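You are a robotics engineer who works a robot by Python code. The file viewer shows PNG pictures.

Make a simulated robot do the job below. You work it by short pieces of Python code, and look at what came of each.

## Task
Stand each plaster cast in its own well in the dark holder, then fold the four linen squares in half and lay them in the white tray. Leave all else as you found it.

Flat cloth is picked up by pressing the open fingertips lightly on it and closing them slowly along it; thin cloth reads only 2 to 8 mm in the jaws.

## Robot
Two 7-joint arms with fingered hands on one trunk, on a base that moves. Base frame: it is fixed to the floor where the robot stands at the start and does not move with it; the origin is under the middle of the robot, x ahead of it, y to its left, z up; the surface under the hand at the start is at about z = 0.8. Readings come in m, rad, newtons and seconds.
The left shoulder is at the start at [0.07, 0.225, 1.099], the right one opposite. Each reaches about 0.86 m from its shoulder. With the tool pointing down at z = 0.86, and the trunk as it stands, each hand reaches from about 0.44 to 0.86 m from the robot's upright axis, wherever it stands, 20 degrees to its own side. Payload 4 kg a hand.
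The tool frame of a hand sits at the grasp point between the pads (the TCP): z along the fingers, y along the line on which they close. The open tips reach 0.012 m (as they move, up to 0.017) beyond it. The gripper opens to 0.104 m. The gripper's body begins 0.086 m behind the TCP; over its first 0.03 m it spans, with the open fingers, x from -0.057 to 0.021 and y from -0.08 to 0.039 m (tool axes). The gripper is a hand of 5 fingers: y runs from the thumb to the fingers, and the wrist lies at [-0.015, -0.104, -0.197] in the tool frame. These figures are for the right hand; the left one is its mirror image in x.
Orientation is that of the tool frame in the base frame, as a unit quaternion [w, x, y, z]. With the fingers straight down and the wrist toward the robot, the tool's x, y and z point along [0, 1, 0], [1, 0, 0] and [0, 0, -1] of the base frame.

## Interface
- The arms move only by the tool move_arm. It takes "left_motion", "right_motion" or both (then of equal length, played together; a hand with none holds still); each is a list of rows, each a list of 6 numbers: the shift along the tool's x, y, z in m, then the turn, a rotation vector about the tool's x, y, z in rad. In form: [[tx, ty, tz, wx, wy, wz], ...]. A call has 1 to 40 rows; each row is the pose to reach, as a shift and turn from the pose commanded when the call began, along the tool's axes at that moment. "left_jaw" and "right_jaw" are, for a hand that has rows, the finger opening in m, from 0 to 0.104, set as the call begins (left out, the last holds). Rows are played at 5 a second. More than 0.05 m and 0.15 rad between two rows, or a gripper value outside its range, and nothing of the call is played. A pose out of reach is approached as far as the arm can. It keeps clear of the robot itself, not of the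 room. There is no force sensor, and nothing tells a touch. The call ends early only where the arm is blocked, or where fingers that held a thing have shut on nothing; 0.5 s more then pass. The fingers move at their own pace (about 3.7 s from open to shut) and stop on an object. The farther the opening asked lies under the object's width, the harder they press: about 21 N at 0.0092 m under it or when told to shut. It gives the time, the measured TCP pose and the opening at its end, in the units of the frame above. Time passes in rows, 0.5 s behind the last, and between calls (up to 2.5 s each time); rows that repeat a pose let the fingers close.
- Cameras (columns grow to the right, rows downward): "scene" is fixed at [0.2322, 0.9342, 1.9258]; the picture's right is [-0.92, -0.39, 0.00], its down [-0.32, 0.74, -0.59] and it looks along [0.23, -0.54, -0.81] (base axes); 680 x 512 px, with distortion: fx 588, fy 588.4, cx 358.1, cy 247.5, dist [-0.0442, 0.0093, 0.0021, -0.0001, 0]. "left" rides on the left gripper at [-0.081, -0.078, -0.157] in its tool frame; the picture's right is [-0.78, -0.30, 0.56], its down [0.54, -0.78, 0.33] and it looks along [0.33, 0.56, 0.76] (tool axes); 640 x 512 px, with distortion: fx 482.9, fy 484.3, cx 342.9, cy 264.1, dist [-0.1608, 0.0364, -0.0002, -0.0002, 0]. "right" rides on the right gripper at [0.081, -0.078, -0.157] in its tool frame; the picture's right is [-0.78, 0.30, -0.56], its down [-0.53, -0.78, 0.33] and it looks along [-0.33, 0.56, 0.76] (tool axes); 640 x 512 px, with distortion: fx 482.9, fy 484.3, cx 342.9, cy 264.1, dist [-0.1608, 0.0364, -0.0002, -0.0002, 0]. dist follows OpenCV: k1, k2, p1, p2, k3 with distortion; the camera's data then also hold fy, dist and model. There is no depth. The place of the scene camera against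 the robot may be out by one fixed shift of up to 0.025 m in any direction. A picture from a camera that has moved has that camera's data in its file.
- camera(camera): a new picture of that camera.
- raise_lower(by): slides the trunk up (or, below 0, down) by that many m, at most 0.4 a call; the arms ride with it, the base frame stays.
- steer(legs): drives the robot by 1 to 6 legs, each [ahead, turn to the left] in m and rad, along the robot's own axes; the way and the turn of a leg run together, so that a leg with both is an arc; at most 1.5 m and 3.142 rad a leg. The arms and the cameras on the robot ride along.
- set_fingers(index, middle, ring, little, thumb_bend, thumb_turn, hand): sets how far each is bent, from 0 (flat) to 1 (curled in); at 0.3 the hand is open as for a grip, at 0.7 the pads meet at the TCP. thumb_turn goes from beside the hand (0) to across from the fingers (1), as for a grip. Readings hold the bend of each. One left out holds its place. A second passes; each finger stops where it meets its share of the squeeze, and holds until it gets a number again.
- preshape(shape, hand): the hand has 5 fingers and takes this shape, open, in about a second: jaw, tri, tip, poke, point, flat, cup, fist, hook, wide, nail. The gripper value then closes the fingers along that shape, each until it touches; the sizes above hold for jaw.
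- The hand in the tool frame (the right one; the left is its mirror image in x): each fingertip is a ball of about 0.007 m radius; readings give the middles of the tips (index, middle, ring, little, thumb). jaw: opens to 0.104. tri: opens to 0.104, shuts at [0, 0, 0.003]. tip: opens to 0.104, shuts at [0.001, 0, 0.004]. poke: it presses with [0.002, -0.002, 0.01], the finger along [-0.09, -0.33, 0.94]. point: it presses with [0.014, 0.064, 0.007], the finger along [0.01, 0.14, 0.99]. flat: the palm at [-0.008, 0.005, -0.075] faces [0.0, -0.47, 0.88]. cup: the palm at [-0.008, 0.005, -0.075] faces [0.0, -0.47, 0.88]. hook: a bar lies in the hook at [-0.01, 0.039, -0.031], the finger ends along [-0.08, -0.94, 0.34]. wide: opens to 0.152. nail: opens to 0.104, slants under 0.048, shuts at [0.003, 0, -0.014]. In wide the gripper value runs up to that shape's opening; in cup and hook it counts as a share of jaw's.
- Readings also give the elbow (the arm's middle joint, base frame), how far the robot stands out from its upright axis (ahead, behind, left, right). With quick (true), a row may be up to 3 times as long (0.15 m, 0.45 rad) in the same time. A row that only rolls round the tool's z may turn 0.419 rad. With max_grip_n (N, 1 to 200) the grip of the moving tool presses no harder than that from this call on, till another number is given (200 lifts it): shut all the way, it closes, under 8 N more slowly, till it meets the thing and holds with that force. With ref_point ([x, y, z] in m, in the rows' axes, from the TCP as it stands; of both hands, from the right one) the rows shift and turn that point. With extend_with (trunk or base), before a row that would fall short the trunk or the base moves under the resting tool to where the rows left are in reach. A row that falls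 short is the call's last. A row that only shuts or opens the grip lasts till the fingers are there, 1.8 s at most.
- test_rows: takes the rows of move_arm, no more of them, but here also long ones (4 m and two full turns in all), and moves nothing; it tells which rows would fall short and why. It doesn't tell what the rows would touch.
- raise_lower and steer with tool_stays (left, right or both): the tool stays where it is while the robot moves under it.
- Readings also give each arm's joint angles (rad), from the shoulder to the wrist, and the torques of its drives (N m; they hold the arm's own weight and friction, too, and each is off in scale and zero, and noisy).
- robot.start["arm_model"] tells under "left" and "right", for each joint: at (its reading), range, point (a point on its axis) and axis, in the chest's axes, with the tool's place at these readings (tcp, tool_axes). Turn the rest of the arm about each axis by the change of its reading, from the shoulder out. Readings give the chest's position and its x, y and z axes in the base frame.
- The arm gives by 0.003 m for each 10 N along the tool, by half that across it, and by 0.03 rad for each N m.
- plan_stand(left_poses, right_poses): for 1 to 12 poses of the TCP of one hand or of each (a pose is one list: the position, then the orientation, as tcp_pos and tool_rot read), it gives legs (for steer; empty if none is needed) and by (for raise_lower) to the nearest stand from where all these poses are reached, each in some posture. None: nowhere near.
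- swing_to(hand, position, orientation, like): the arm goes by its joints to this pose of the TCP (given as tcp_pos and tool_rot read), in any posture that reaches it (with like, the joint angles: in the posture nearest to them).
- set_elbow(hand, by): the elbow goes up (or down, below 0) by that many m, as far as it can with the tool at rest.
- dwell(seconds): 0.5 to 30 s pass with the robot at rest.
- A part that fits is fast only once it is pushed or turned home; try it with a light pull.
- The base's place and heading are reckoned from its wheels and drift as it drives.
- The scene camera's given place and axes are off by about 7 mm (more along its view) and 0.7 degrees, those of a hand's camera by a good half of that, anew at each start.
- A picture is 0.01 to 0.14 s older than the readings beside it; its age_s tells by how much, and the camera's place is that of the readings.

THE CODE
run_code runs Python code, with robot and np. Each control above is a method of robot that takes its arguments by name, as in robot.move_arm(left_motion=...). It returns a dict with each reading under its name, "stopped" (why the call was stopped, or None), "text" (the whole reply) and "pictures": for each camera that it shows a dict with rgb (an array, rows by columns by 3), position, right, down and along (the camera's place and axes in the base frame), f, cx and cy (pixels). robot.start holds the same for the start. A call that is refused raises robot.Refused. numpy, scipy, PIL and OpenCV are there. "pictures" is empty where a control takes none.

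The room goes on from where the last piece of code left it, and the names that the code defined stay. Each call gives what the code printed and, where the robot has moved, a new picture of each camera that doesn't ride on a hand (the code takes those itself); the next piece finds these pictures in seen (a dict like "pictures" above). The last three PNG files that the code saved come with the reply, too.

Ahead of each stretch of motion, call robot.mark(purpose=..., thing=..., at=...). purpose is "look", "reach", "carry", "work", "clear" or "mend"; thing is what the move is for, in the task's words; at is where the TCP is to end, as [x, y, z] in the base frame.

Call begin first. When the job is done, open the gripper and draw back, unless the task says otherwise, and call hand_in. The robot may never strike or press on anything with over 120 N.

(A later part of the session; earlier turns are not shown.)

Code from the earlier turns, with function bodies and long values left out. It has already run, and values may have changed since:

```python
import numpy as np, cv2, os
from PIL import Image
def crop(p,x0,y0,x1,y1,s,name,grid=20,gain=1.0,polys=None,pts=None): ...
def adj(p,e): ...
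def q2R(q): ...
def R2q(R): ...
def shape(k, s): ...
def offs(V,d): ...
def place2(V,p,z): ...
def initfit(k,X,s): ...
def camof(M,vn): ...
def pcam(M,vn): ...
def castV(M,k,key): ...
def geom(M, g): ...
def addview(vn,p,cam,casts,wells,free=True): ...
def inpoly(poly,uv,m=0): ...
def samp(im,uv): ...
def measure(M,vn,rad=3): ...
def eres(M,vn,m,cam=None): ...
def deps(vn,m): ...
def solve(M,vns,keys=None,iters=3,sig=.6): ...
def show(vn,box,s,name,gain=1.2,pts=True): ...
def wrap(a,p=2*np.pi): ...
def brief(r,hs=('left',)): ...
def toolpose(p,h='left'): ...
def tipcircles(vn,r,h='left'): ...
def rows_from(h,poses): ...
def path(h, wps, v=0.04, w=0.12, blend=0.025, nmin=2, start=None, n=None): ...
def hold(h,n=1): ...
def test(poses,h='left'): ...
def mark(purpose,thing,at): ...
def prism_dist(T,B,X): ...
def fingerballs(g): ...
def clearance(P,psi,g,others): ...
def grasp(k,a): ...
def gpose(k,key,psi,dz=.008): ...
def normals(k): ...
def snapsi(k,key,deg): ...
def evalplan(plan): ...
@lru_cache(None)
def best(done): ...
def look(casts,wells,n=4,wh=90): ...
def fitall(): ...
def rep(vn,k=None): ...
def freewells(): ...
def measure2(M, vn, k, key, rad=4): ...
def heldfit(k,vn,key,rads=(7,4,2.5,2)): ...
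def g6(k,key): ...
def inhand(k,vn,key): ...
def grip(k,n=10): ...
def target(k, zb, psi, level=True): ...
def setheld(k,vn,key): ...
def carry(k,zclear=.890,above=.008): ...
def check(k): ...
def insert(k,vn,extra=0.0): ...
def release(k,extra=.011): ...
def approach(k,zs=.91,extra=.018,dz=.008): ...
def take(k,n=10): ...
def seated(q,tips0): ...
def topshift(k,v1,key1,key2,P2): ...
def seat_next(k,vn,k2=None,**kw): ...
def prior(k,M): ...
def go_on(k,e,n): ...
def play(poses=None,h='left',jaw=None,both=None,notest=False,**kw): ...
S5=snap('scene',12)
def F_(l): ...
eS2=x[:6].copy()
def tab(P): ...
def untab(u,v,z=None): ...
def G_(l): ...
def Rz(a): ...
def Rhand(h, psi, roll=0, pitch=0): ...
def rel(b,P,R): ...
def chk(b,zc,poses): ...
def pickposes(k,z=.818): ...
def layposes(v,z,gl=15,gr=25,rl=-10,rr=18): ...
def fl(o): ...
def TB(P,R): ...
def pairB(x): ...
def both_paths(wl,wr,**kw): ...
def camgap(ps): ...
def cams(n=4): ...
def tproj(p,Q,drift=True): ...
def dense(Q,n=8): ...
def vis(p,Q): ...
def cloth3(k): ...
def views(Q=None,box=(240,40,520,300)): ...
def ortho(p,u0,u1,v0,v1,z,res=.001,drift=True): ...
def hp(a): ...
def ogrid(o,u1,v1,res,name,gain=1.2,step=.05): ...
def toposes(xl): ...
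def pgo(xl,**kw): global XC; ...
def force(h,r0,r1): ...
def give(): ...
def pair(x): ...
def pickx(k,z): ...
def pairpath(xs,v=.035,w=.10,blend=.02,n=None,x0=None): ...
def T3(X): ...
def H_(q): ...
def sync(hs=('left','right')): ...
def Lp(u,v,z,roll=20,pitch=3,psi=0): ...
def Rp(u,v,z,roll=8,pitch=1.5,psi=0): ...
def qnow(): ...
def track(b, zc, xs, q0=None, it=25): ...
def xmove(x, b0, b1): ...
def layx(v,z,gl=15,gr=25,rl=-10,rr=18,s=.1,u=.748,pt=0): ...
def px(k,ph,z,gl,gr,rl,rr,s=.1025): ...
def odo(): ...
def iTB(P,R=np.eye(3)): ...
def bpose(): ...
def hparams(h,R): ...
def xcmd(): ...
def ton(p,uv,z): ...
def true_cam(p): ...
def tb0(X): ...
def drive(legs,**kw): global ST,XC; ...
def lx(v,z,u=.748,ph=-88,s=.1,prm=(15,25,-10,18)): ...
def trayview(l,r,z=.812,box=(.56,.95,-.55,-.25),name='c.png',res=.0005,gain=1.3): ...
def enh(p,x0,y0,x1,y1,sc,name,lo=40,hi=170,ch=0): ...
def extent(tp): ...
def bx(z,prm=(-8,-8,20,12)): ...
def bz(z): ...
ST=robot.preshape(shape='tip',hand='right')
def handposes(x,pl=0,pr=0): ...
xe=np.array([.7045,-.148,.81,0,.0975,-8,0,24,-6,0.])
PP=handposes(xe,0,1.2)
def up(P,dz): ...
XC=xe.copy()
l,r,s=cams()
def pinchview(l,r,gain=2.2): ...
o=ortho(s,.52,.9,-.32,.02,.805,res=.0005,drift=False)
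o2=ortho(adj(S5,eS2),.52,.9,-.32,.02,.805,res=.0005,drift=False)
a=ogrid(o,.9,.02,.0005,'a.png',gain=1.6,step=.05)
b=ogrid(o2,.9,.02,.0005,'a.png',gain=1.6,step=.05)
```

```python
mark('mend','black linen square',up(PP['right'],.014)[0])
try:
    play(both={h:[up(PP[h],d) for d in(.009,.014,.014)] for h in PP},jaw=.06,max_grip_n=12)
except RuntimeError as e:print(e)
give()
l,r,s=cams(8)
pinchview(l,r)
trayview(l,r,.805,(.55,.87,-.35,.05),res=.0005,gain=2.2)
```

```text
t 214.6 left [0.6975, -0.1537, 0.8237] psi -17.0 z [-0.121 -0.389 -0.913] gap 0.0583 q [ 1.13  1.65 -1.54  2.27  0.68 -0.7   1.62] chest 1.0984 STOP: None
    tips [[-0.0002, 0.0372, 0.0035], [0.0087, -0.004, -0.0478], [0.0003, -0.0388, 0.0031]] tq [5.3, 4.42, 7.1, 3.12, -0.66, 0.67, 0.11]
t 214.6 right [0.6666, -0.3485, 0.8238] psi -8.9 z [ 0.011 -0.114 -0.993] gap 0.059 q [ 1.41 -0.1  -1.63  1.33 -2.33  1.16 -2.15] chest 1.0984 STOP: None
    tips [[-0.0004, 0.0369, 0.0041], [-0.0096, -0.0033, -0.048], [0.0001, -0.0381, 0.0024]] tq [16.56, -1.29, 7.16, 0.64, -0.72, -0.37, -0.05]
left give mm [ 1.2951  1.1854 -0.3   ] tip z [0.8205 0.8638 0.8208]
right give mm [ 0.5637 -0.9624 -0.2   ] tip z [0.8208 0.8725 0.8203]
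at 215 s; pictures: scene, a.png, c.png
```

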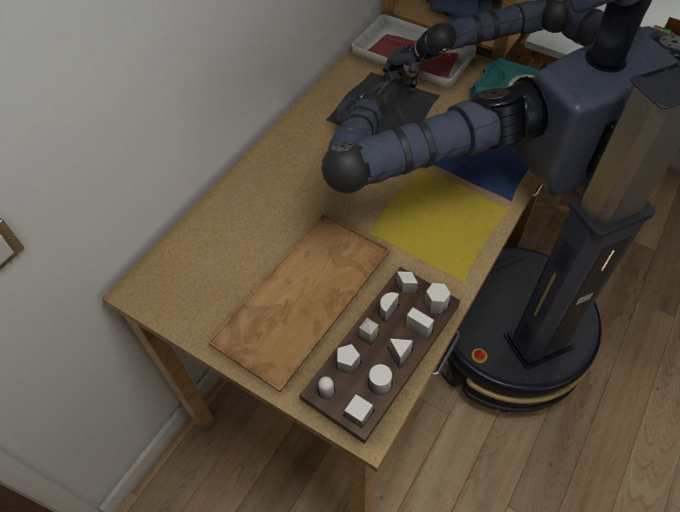

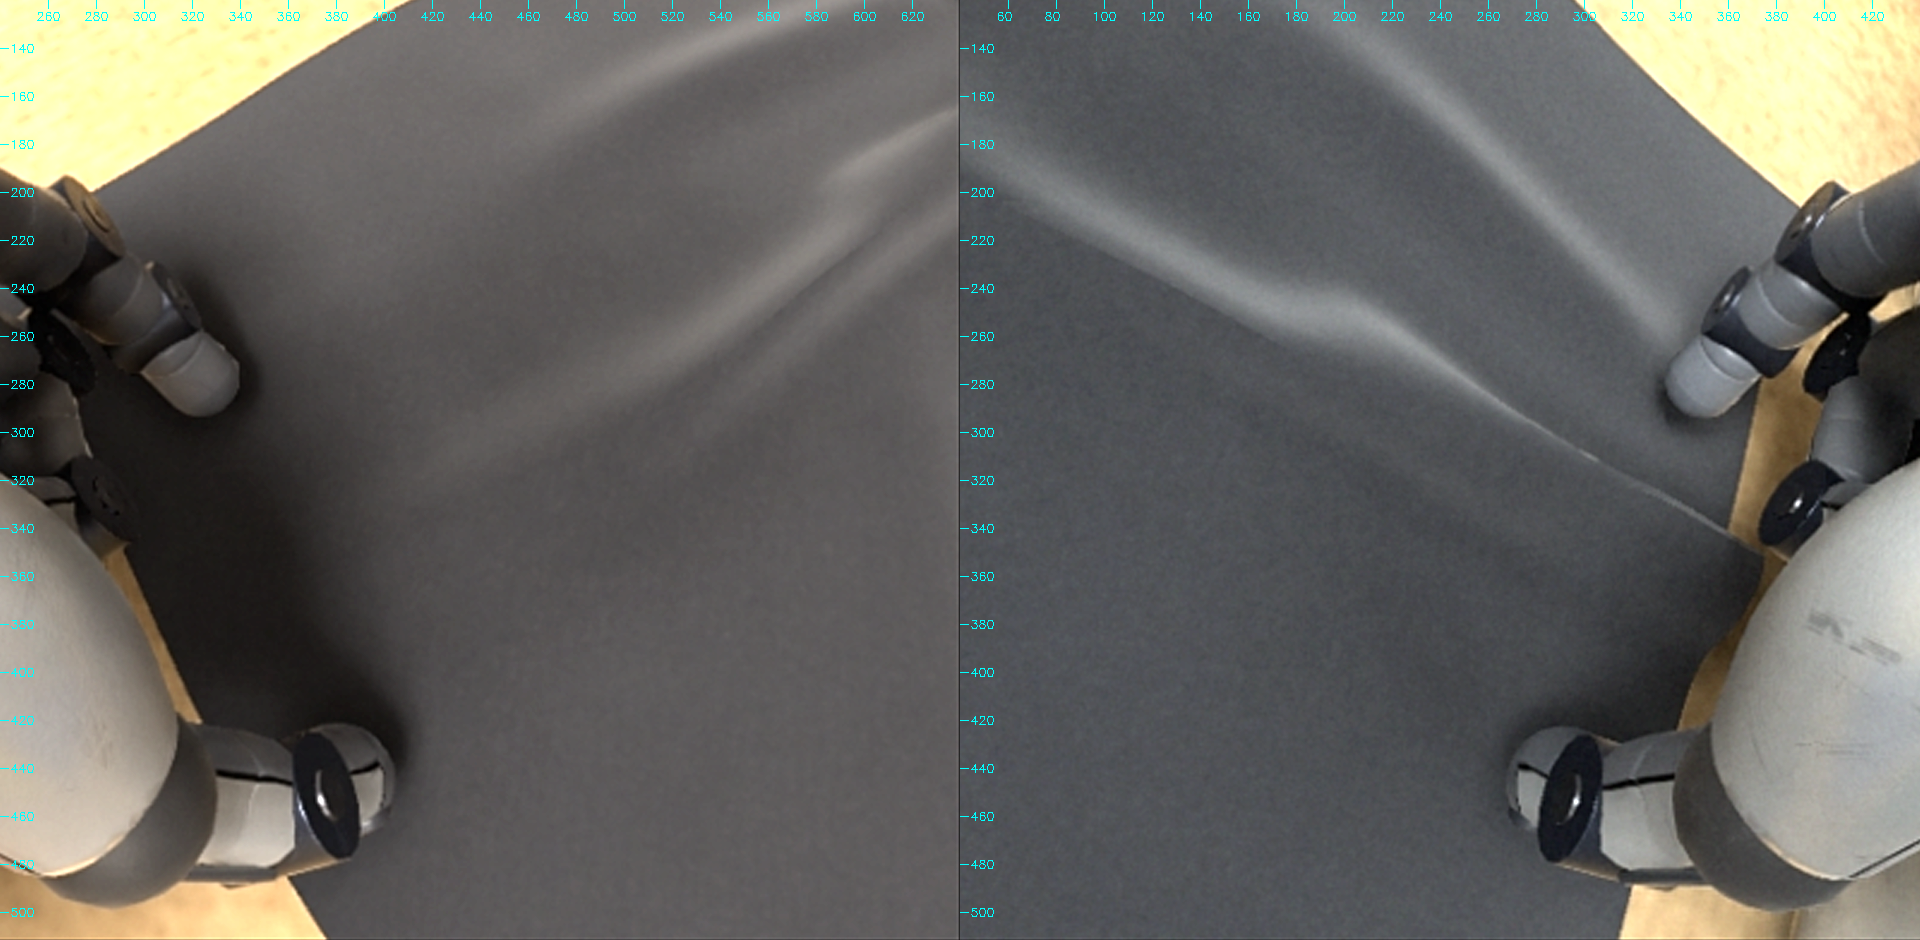

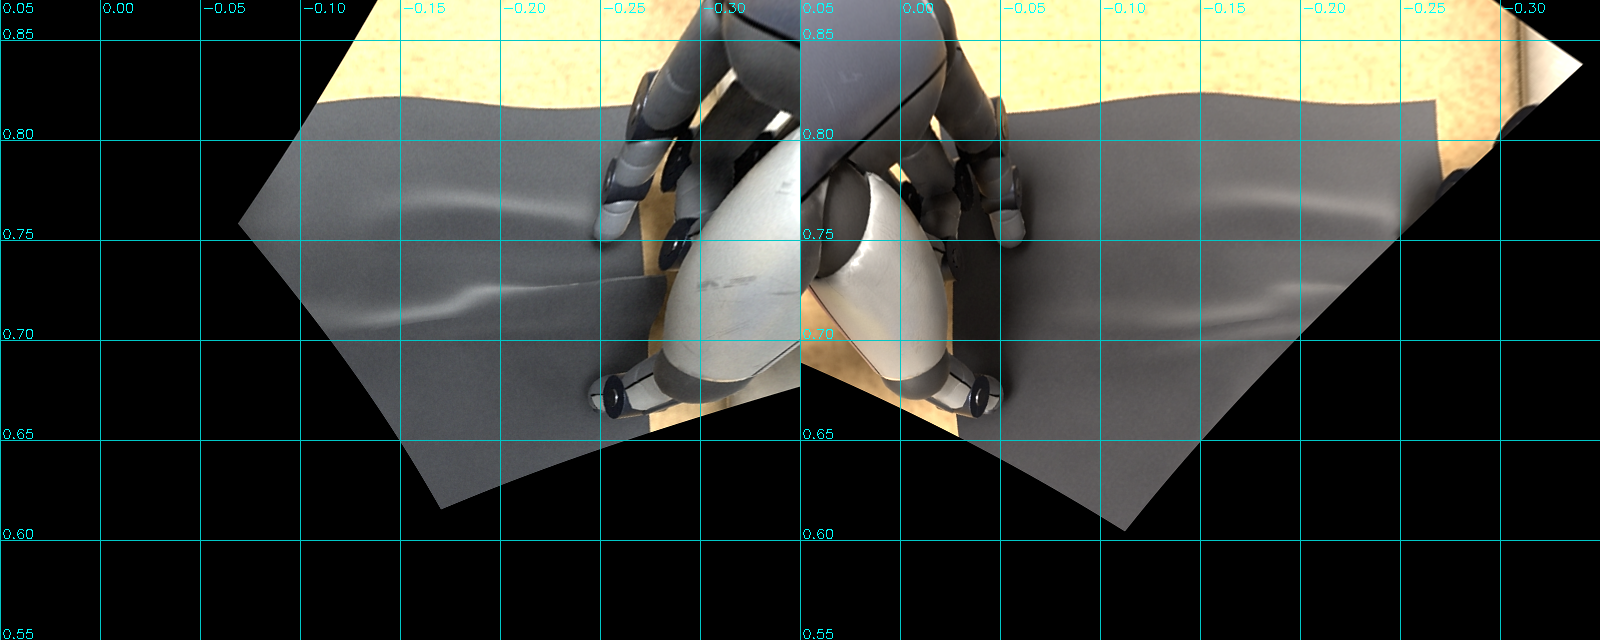

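```python
o=ortho(s,.52,.9,-.32,.02,.805,res=.0005,drift=False)
a=ogrid(o,.9,.02,.0005,'a.png',gain=2.2,step=.05)
crop(s,350,60,460,140,10,'b.png',grid=10,gain=2.2)
rt=true_cam(r)
print(ton(r,[[375,351]],.805),ton(r,[[375,351]],.82),ton(r,[[375,351]],.825))
print([iTB(np.array(ST[h+'_tcp_pos'])+q2R(ST[h+'_tool_rot'])@np.array(ST[h+'_fingertips'][i]))[0] for h in('left','right') for i in(0,4)])
```

```text
[[ 0.7329 -0.2825  0.805 ]] [[ 0.7233 -0.2704  0.82  ]] [[ 0.7201 -0.2664  0.825 ]]
[array([ 0.7422, -0.056 ,  0.8205]), array([ 0.667 , -0.0446,  0.8208]), array([ 0.7422, -0.2472,  0.8208]), array([ 0.6672, -0.2465,  0.8203])]
at 215 s; pictures: a.png, b.png
```

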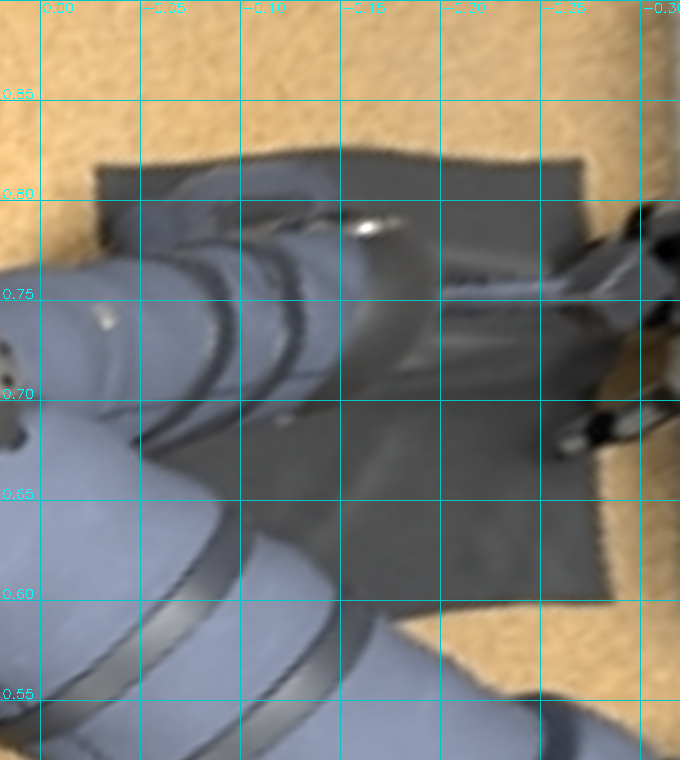

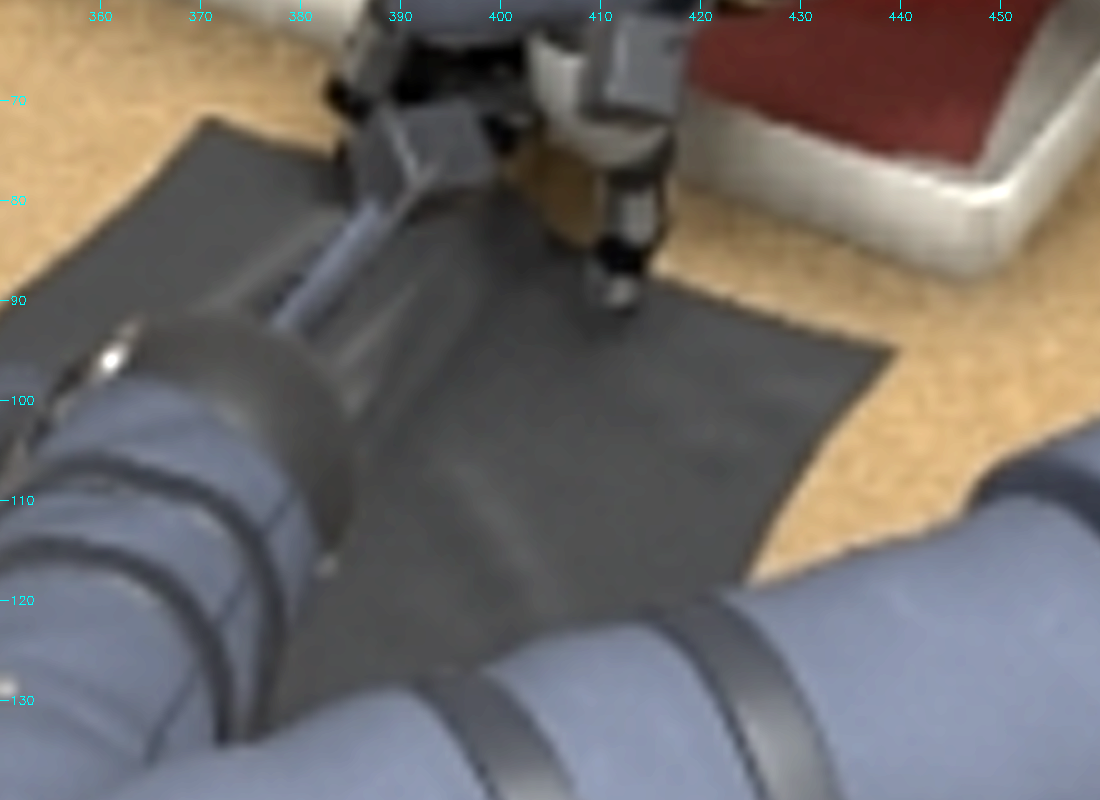

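```python
PL=Lp(.705,-.054,.8121,24,0,-5);PR=Rp(.719,-.2455,.8124,-6,1.2,0)
mark('mend','black linen square',PR[0])
PP={'left':PL,'right':PR}
play(both={h:[up(PP[h],d) for d in(.011,.005,.001,0)] for h in PP},jaw=.05);give()
l,r,s=cams(4)
pinchview(l,r)
```

```text
t 215.8 left [0.6974, -0.1573, 0.8124] psi -14.3 z [-0.102 -0.394 -0.913] gap 0.0483 q [ 1.12  1.62 -1.56  2.27  0.59 -0.73  1.74] chest 1.0985 STOP: None
    tips [[0.0004, 0.0314, 0.0036], [0.0077, -0.0041, -0.0476], [0.0003, -0.0331, 0.0027]] tq [5.01, 5.14, 6.54, 3.48, -0.5, 0.31, 0.15]
t 215.8 right [0.6808, -0.3509, 0.813] psi -8.9 z [ 0.011 -0.114 -0.993] gap 0.0495 q [ 1.4  -0.14 -1.64  1.24 -2.33  1.12 -2.19] chest 1.0985 STOP: None
    tips [[0.0005, 0.0322, 0.0042], [-0.0095, -0.0041, -0.0472], [0.0006, -0.0324, 0.0037]] tq [15.96, -2.42, 6.37, -0.33, -0.54, -0.42, -0.09]
left give mm [1.2427 1.1207 0.3   ] tip z [0.8089 0.8527 0.8099]
right give mm [ 0.4383 -1.1191  0.6   ] tip z [0.8097 0.8608 0.8083]
at 216 s; pictures: scene, a.png
```

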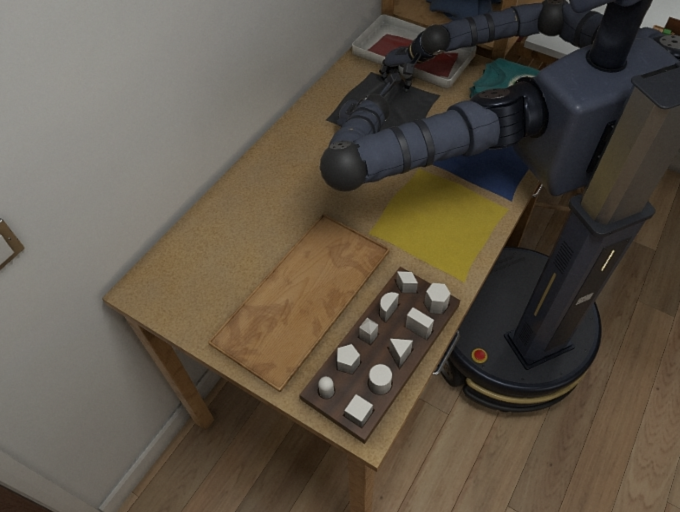

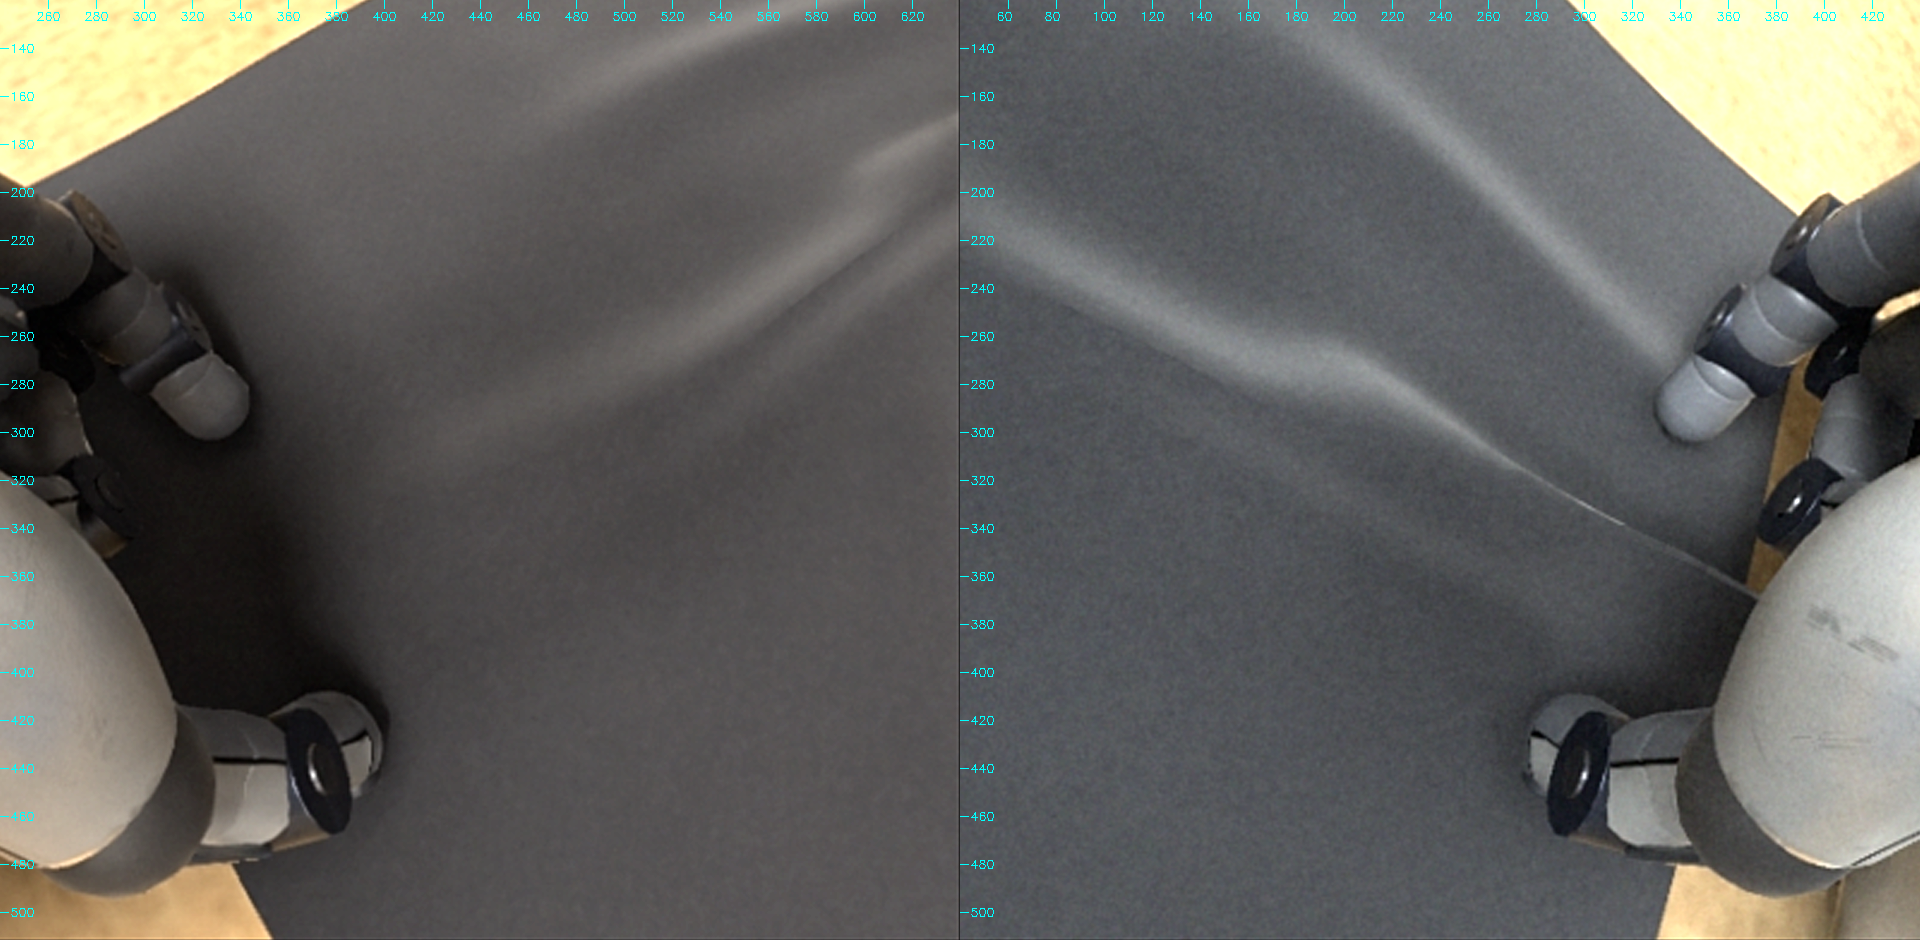

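```python
def fwd(P,d):
    y=P[1][:,1].copy();y[2]=0;y/=np.linalg.norm(y);return (P[0]+d*y,P[1])
n=9;sh={'left':.021,'right':.006}
mark('work','black linen square',fwd(PP['right'],sh['right'])[0])
try:
    play(both={h:[fwd(PP[h],sh[h]*min(1,i/n)) for i in range(1,n+2)] for h in PP},jaw=0,max_grip_n=10)
except RuntimeError as e:print(e)
give();print(ST['left_bend'],ST['right_bend'])
l,r,s=cams(6)
pinchview(l,r)
trayview(l,r,.805,(.55,.87,-.35,.05),res=.0005,gain=2.2)
```

```text
t 219.0 left [0.7178, -0.1625, 0.8125] psi -14.3 z [-0.101 -0.396 -0.913] gap 0.0 q [ 1.12  1.59 -1.54  2.2   0.65 -0.71  1.68] chest 1.0985 STOP: None
    tips [[-0.0021, 0.0029, 0.0039], [0.008, -0.0037, -0.054], [-0.0001, -0.0076, 0.0028]] tq [5.14, 4.8, 5.41, 2.97, -0.4, 0.28, 0.01]
t 219.0 right [0.6858, -0.3516, 0.8133] psi -8.9 z [ 0.011 -0.114 -0.993] gap 0.0 q [ 1.4  -0.15 -1.64  1.21 -2.32  1.1  -2.21] chest 1.0985 STOP: None
    tips [[0.0018, 0.0029, 0.0037], [-0.0086, -0.0047, -0.0501], [-0.0006, -0.0093, 0.004]] tq [16.51, -2.15, 6.28, -0.59, -0.69, -0.41, -0.01]
left give mm [1.2576 0.9654 0.4   ] tip z [0.8098 0.8585 0.81  ]
right give mm [-0.4915 -0.9038  0.9   ] tip z [0.8095 0.8639 0.8091]
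[0.7, 0.97, 0.99, 1.0, 0.7, 1.0] [0.7, 0.96, 0.98, 0.99, 0.7, 1.0]
at 219 s; pictures: scene, a.png, c.png
```

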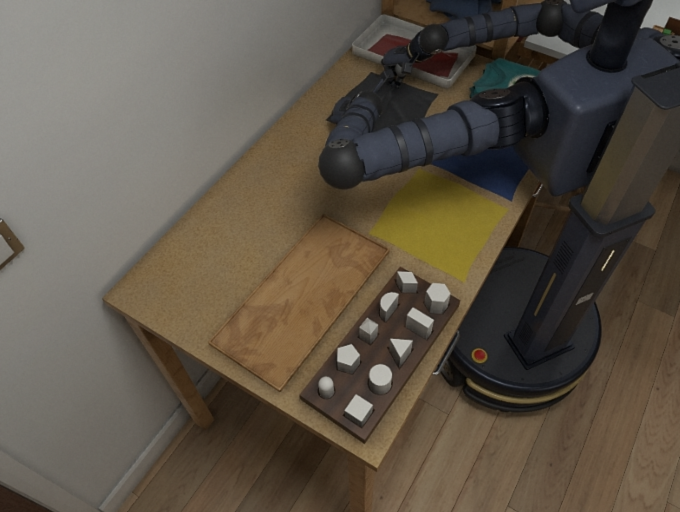

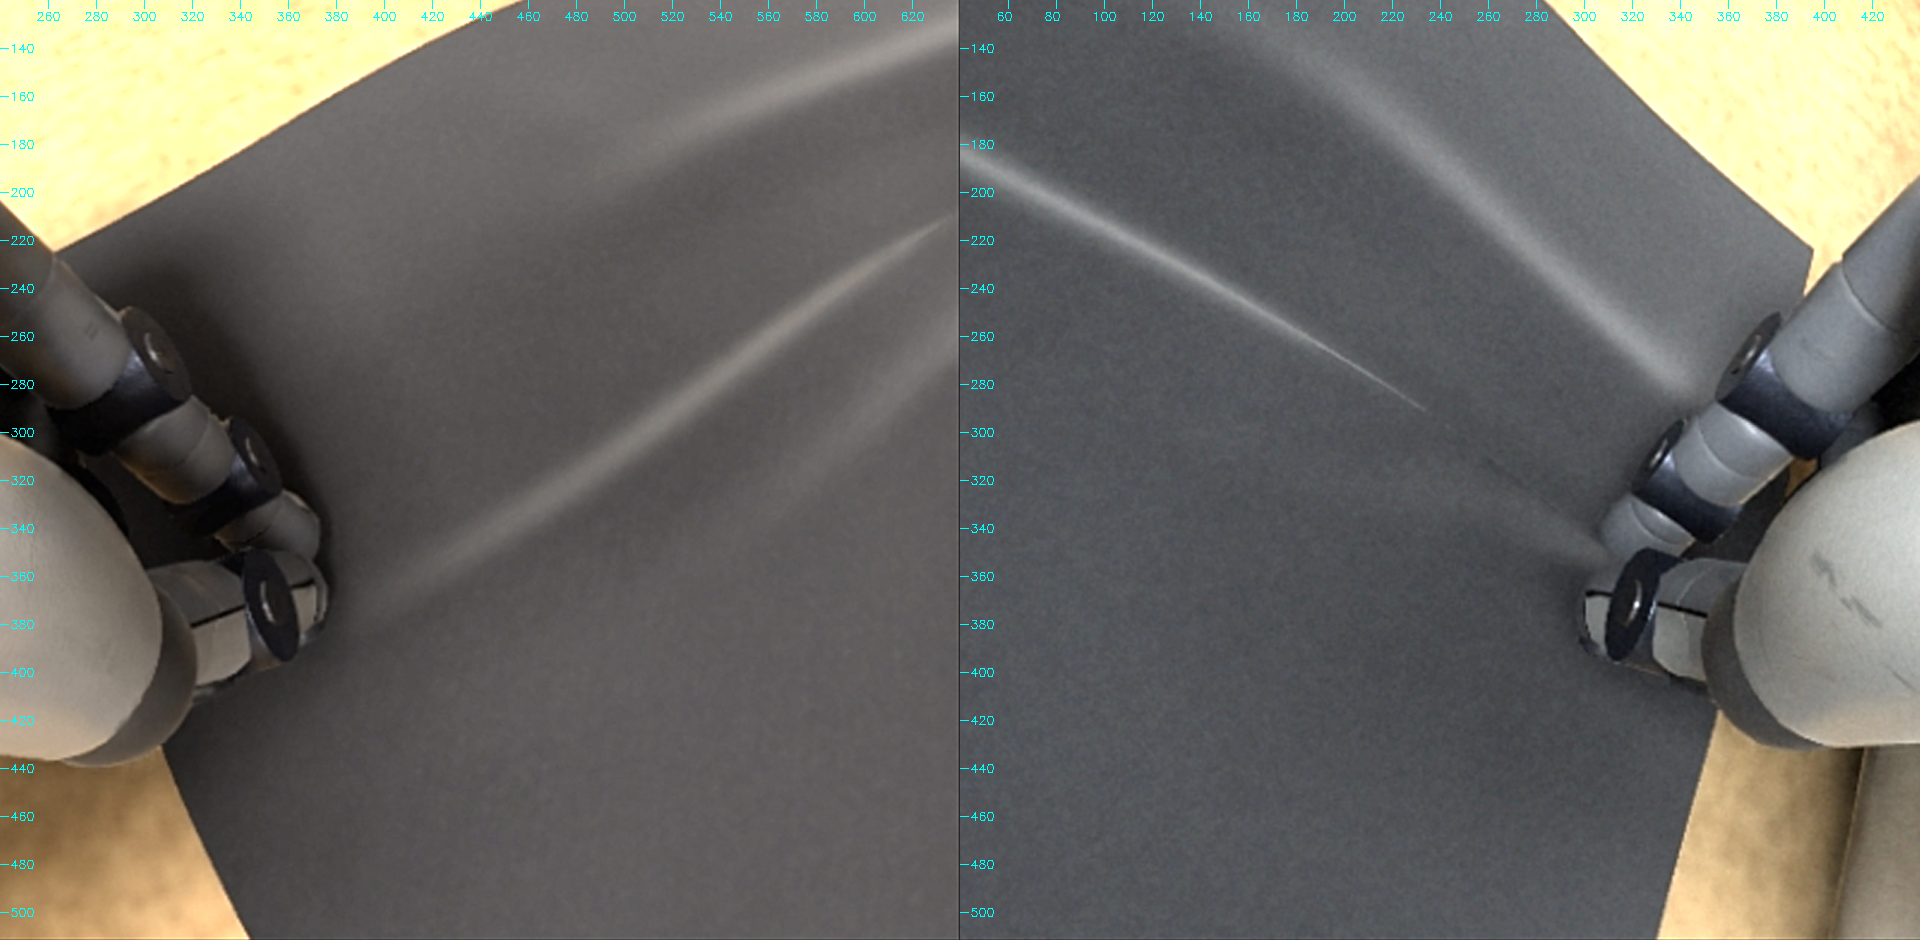

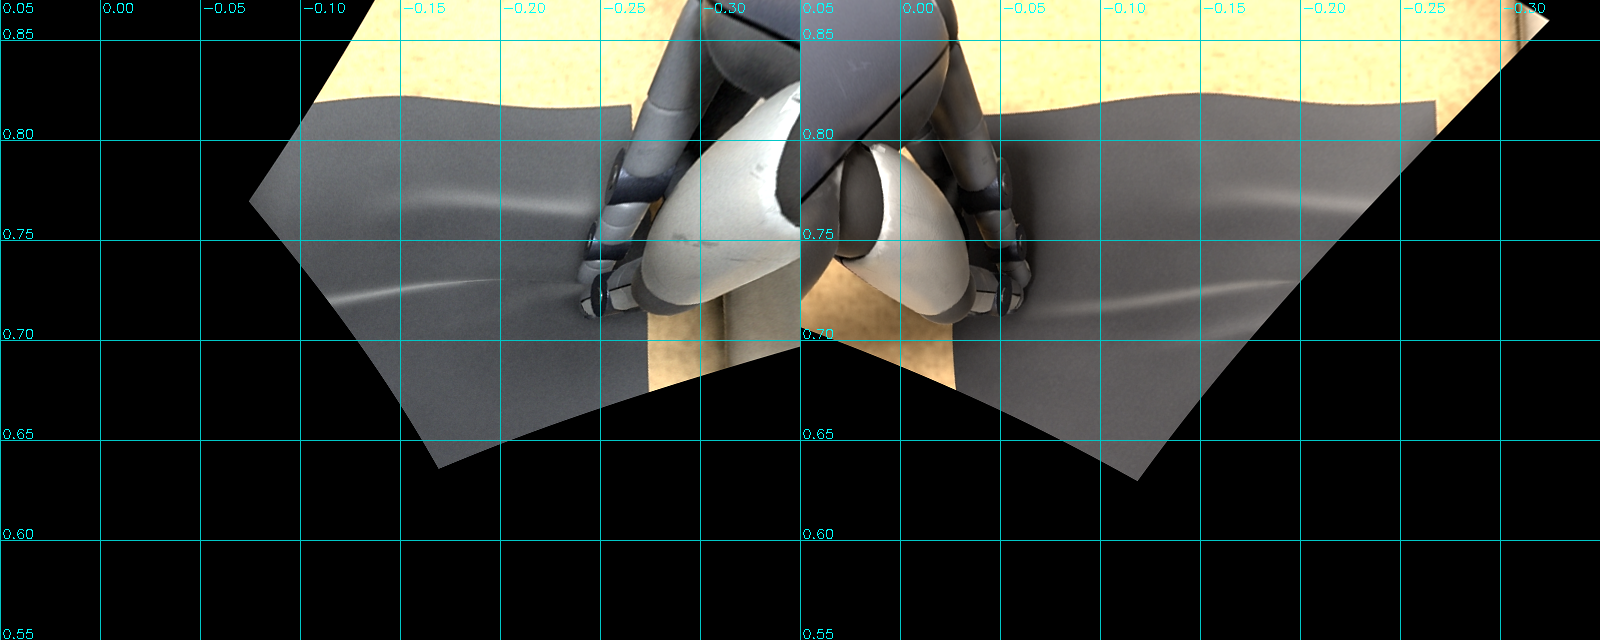

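```python
wl=[Lp(.722,-.056,.832,18,0,-5),Lp(.710,-.056,.838,14,0,-5)]
wr=[Rp(.722,-.2445,.848,0,0,0)]
bp={'left':path('left',wl,v=.012,n=5),'right':path('right',wr,v=.01,n=5)}
print(camgap(bp))
mark('mend','black linen square',wr[0][0])
try:
    play(both=bp,jaw={'left':.052})
except RuntimeError as e:print(e)
give();print(ST['left_bend'],ST['right_bend'])
l,r,s=cams(6)
pinchview(l,r)
trayview(l,r,.805,(.55,.87,-.35,.05),res=.0005,gain=2.2)
```

```text
[0.044 0.038 0.031 0.026 0.025]
t 220.6 left [0.7026, -0.1606, 0.8366] psi -14.1 z [-0.062 -0.237 -0.97 ] gap 0.0515 q [ 1.18  1.54 -1.46  2.3   0.74 -1.03  1.58] chest 1.0985 STOP: None
    tips [[0.0, 0.0329, 0.004], [0.0083, -0.0024, -0.0472], [0.0016, -0.034, 0.0036]] tq [6.71, 4.24, 7.25, 3.2, -0.79, 0.42, 0.09]
t 220.6 right [0.6837, -0.3505, 0.8481] psi -9.0 z [ 0.011 -0.004 -1.   ] gap 0.0 q [ 1.43 -0.1  -1.56  1.25 -2.21  1.1  -2.24] chest 1.0985 STOP: None
    tips [[0.0007, 0.0044, 0.0044], [-0.0091, -0.0014, -0.0574], [-0.0018, -0.008, 0.0041]] tq [17.7, -1.78, 7.29, 0.19, -0.49, -0.57, -0.11]
left give mm [ 1.8123  0.5701 -1.4   ] tip z [0.8326 0.8803 0.8328]
right give mm [ 0.2197 -1.2429  0.1   ] tip z [0.8437 0.9055 0.8439]
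[0.49, 0.93, 0.95, 0.96, 0.5, 1.0] [0.68, 0.99, 1.0, 1.0, 0.7, 1.0]
at 221 s; pictures: scene, a.png, c.png
```

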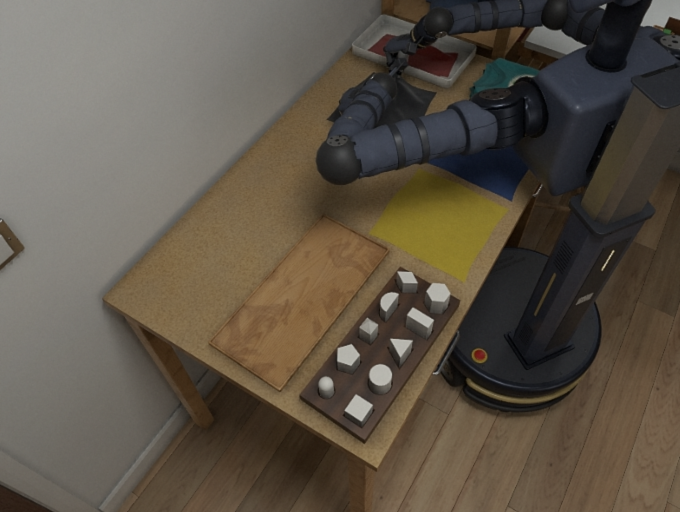

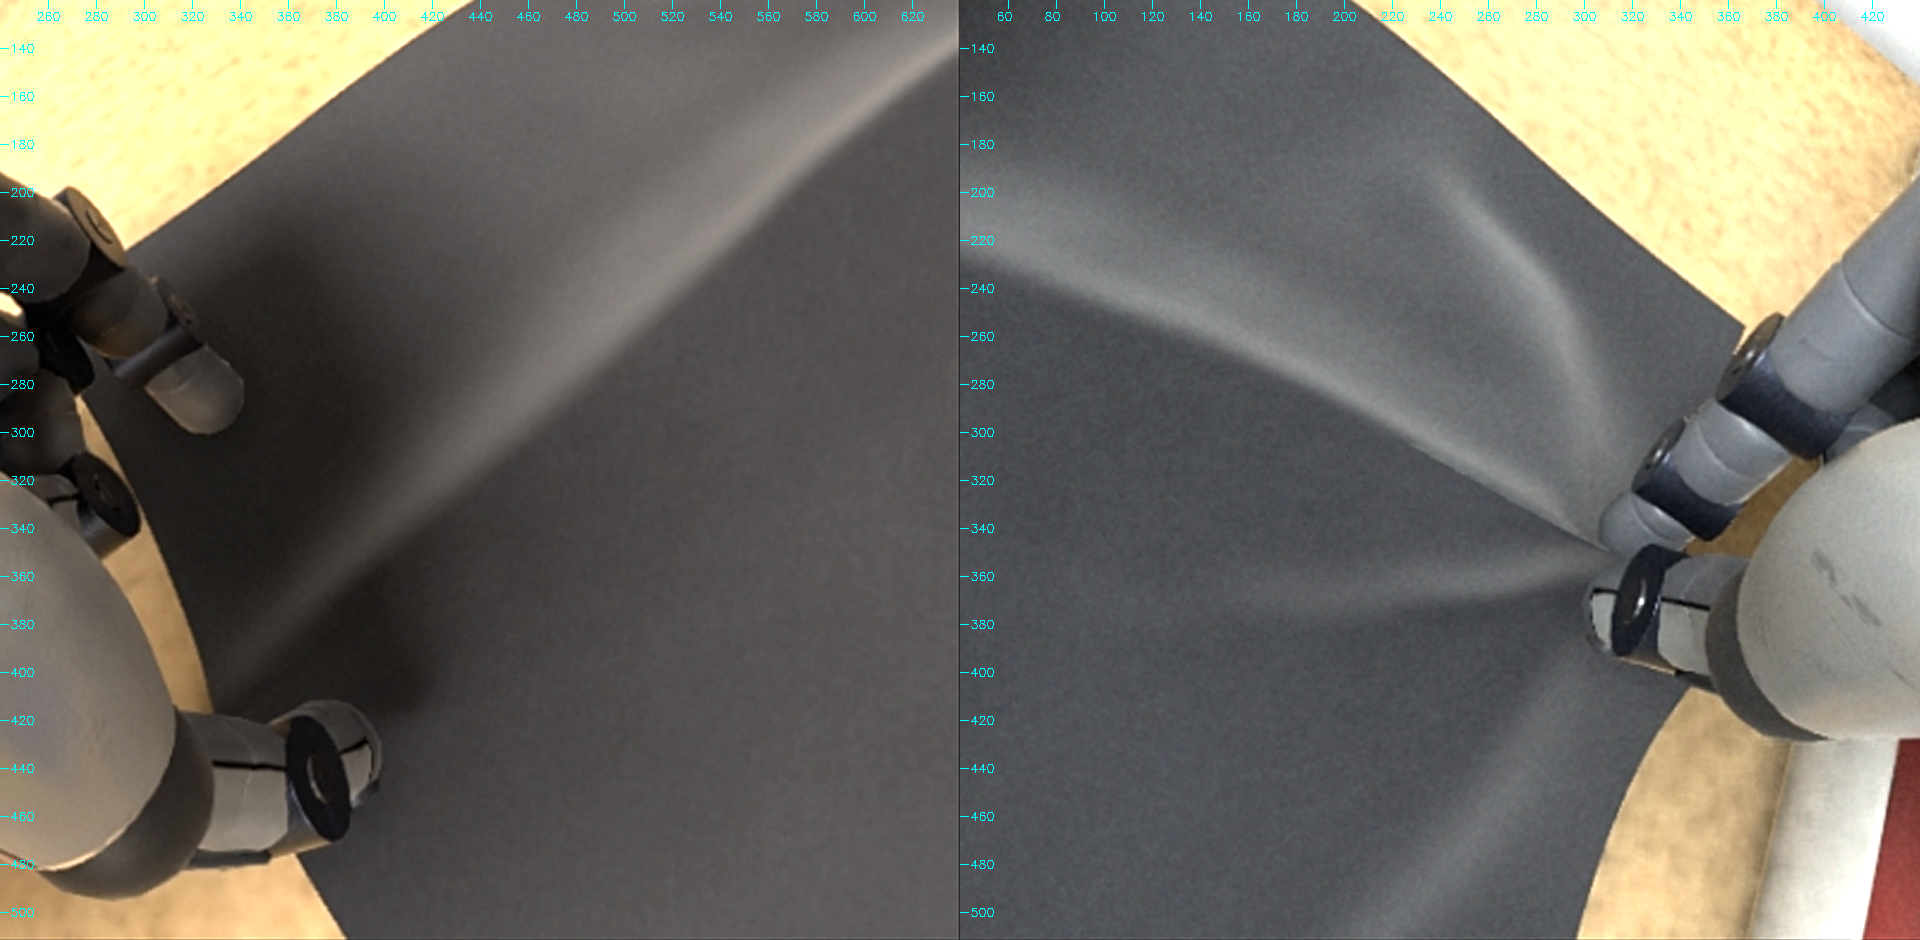

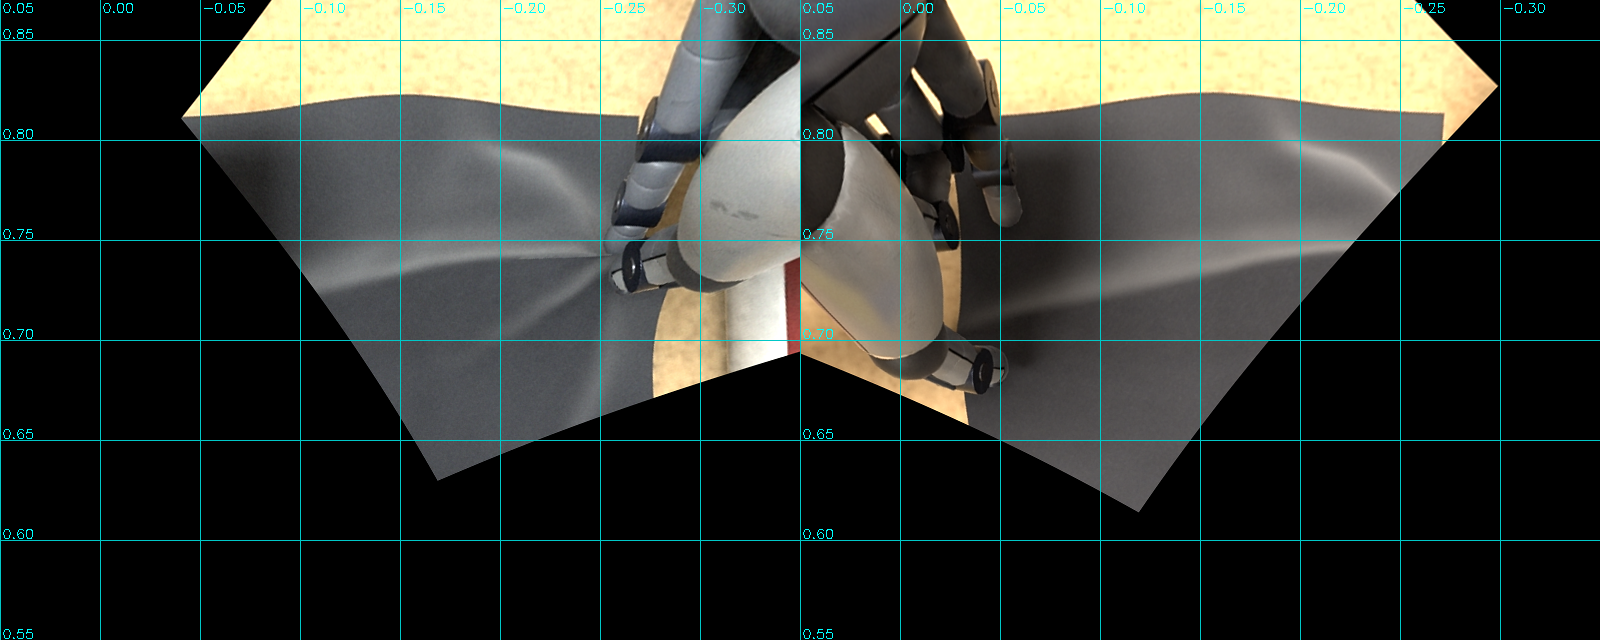

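```python
PL=Lp(.708,-.057,.8115,14,0,-5)
mark('mend','black linen square',PL[0])
play([up(PL,d) for d in(.017,.007,.002,0)],'left');give()
try:
    play([PL]*2,'left',jaw=0,max_grip_n=10)
except RuntimeError as e:print(e)
give();print(ST['left_bend'],ST['right_bend'])
l,r,s=cams(6)
pinchview(l,r)
trayview(l,r,.805,(.55,.87,-.35,.05),res=.0005,gain=2.2)
```

```text
t 221.9 left [0.7, -0.161, 0.812] psi -14.2 z [-0.066 -0.238 -0.969] gap 0.0519 q [ 1.13  1.52 -1.49  2.28  0.65 -0.99  1.64] chest 1.0986 STOP: None
    tips [[0.0, 0.0329, 0.004], [0.0083, -0.0024, -0.0472], [-0.0001, -0.0338, 0.0027]] tq [5.66, 4.11, 5.43, 2.93, -0.39, 0.22, 0.07]
left give mm [1.3429 0.8487 0.5   ] tip z [0.8079 0.8557 0.8096]
right give mm [-0.0803 -0.7429  0.2   ] tip z [0.8438 0.9056 0.844 ]
t 226.0 left [0.699, -0.1608, 0.8116] psi -14.2 z [-0.064 -0.234 -0.97 ] gap 0.0015 q [ 1.13  1.52 -1.49  2.28  0.65 -1.    1.64] chest 1.0985 STOP: None
    tips [[-0.0032, -0.0057, 0.001], [0.0079, -0.0036, -0.0569], [-0.001, -0.0187, 0.0037]] tq [6.51, 4.31, 6.13, 2.39, -0.89, 0.01, 0.08]
left give mm [0.3429 1.0487 0.1   ] tip z [0.8114 0.8649 0.8084]
right give mm [-0.1803 -0.8429  0.3   ] tip z [0.8439 0.9057 0.8441]
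[0.72, 0.99, 1.0, 1.0, 0.62, 1.0] [0.68, 0.99, 1.0, 1.0, 0.7, 1.0]
at 226 s; pictures: scene, a.png, c.png
```

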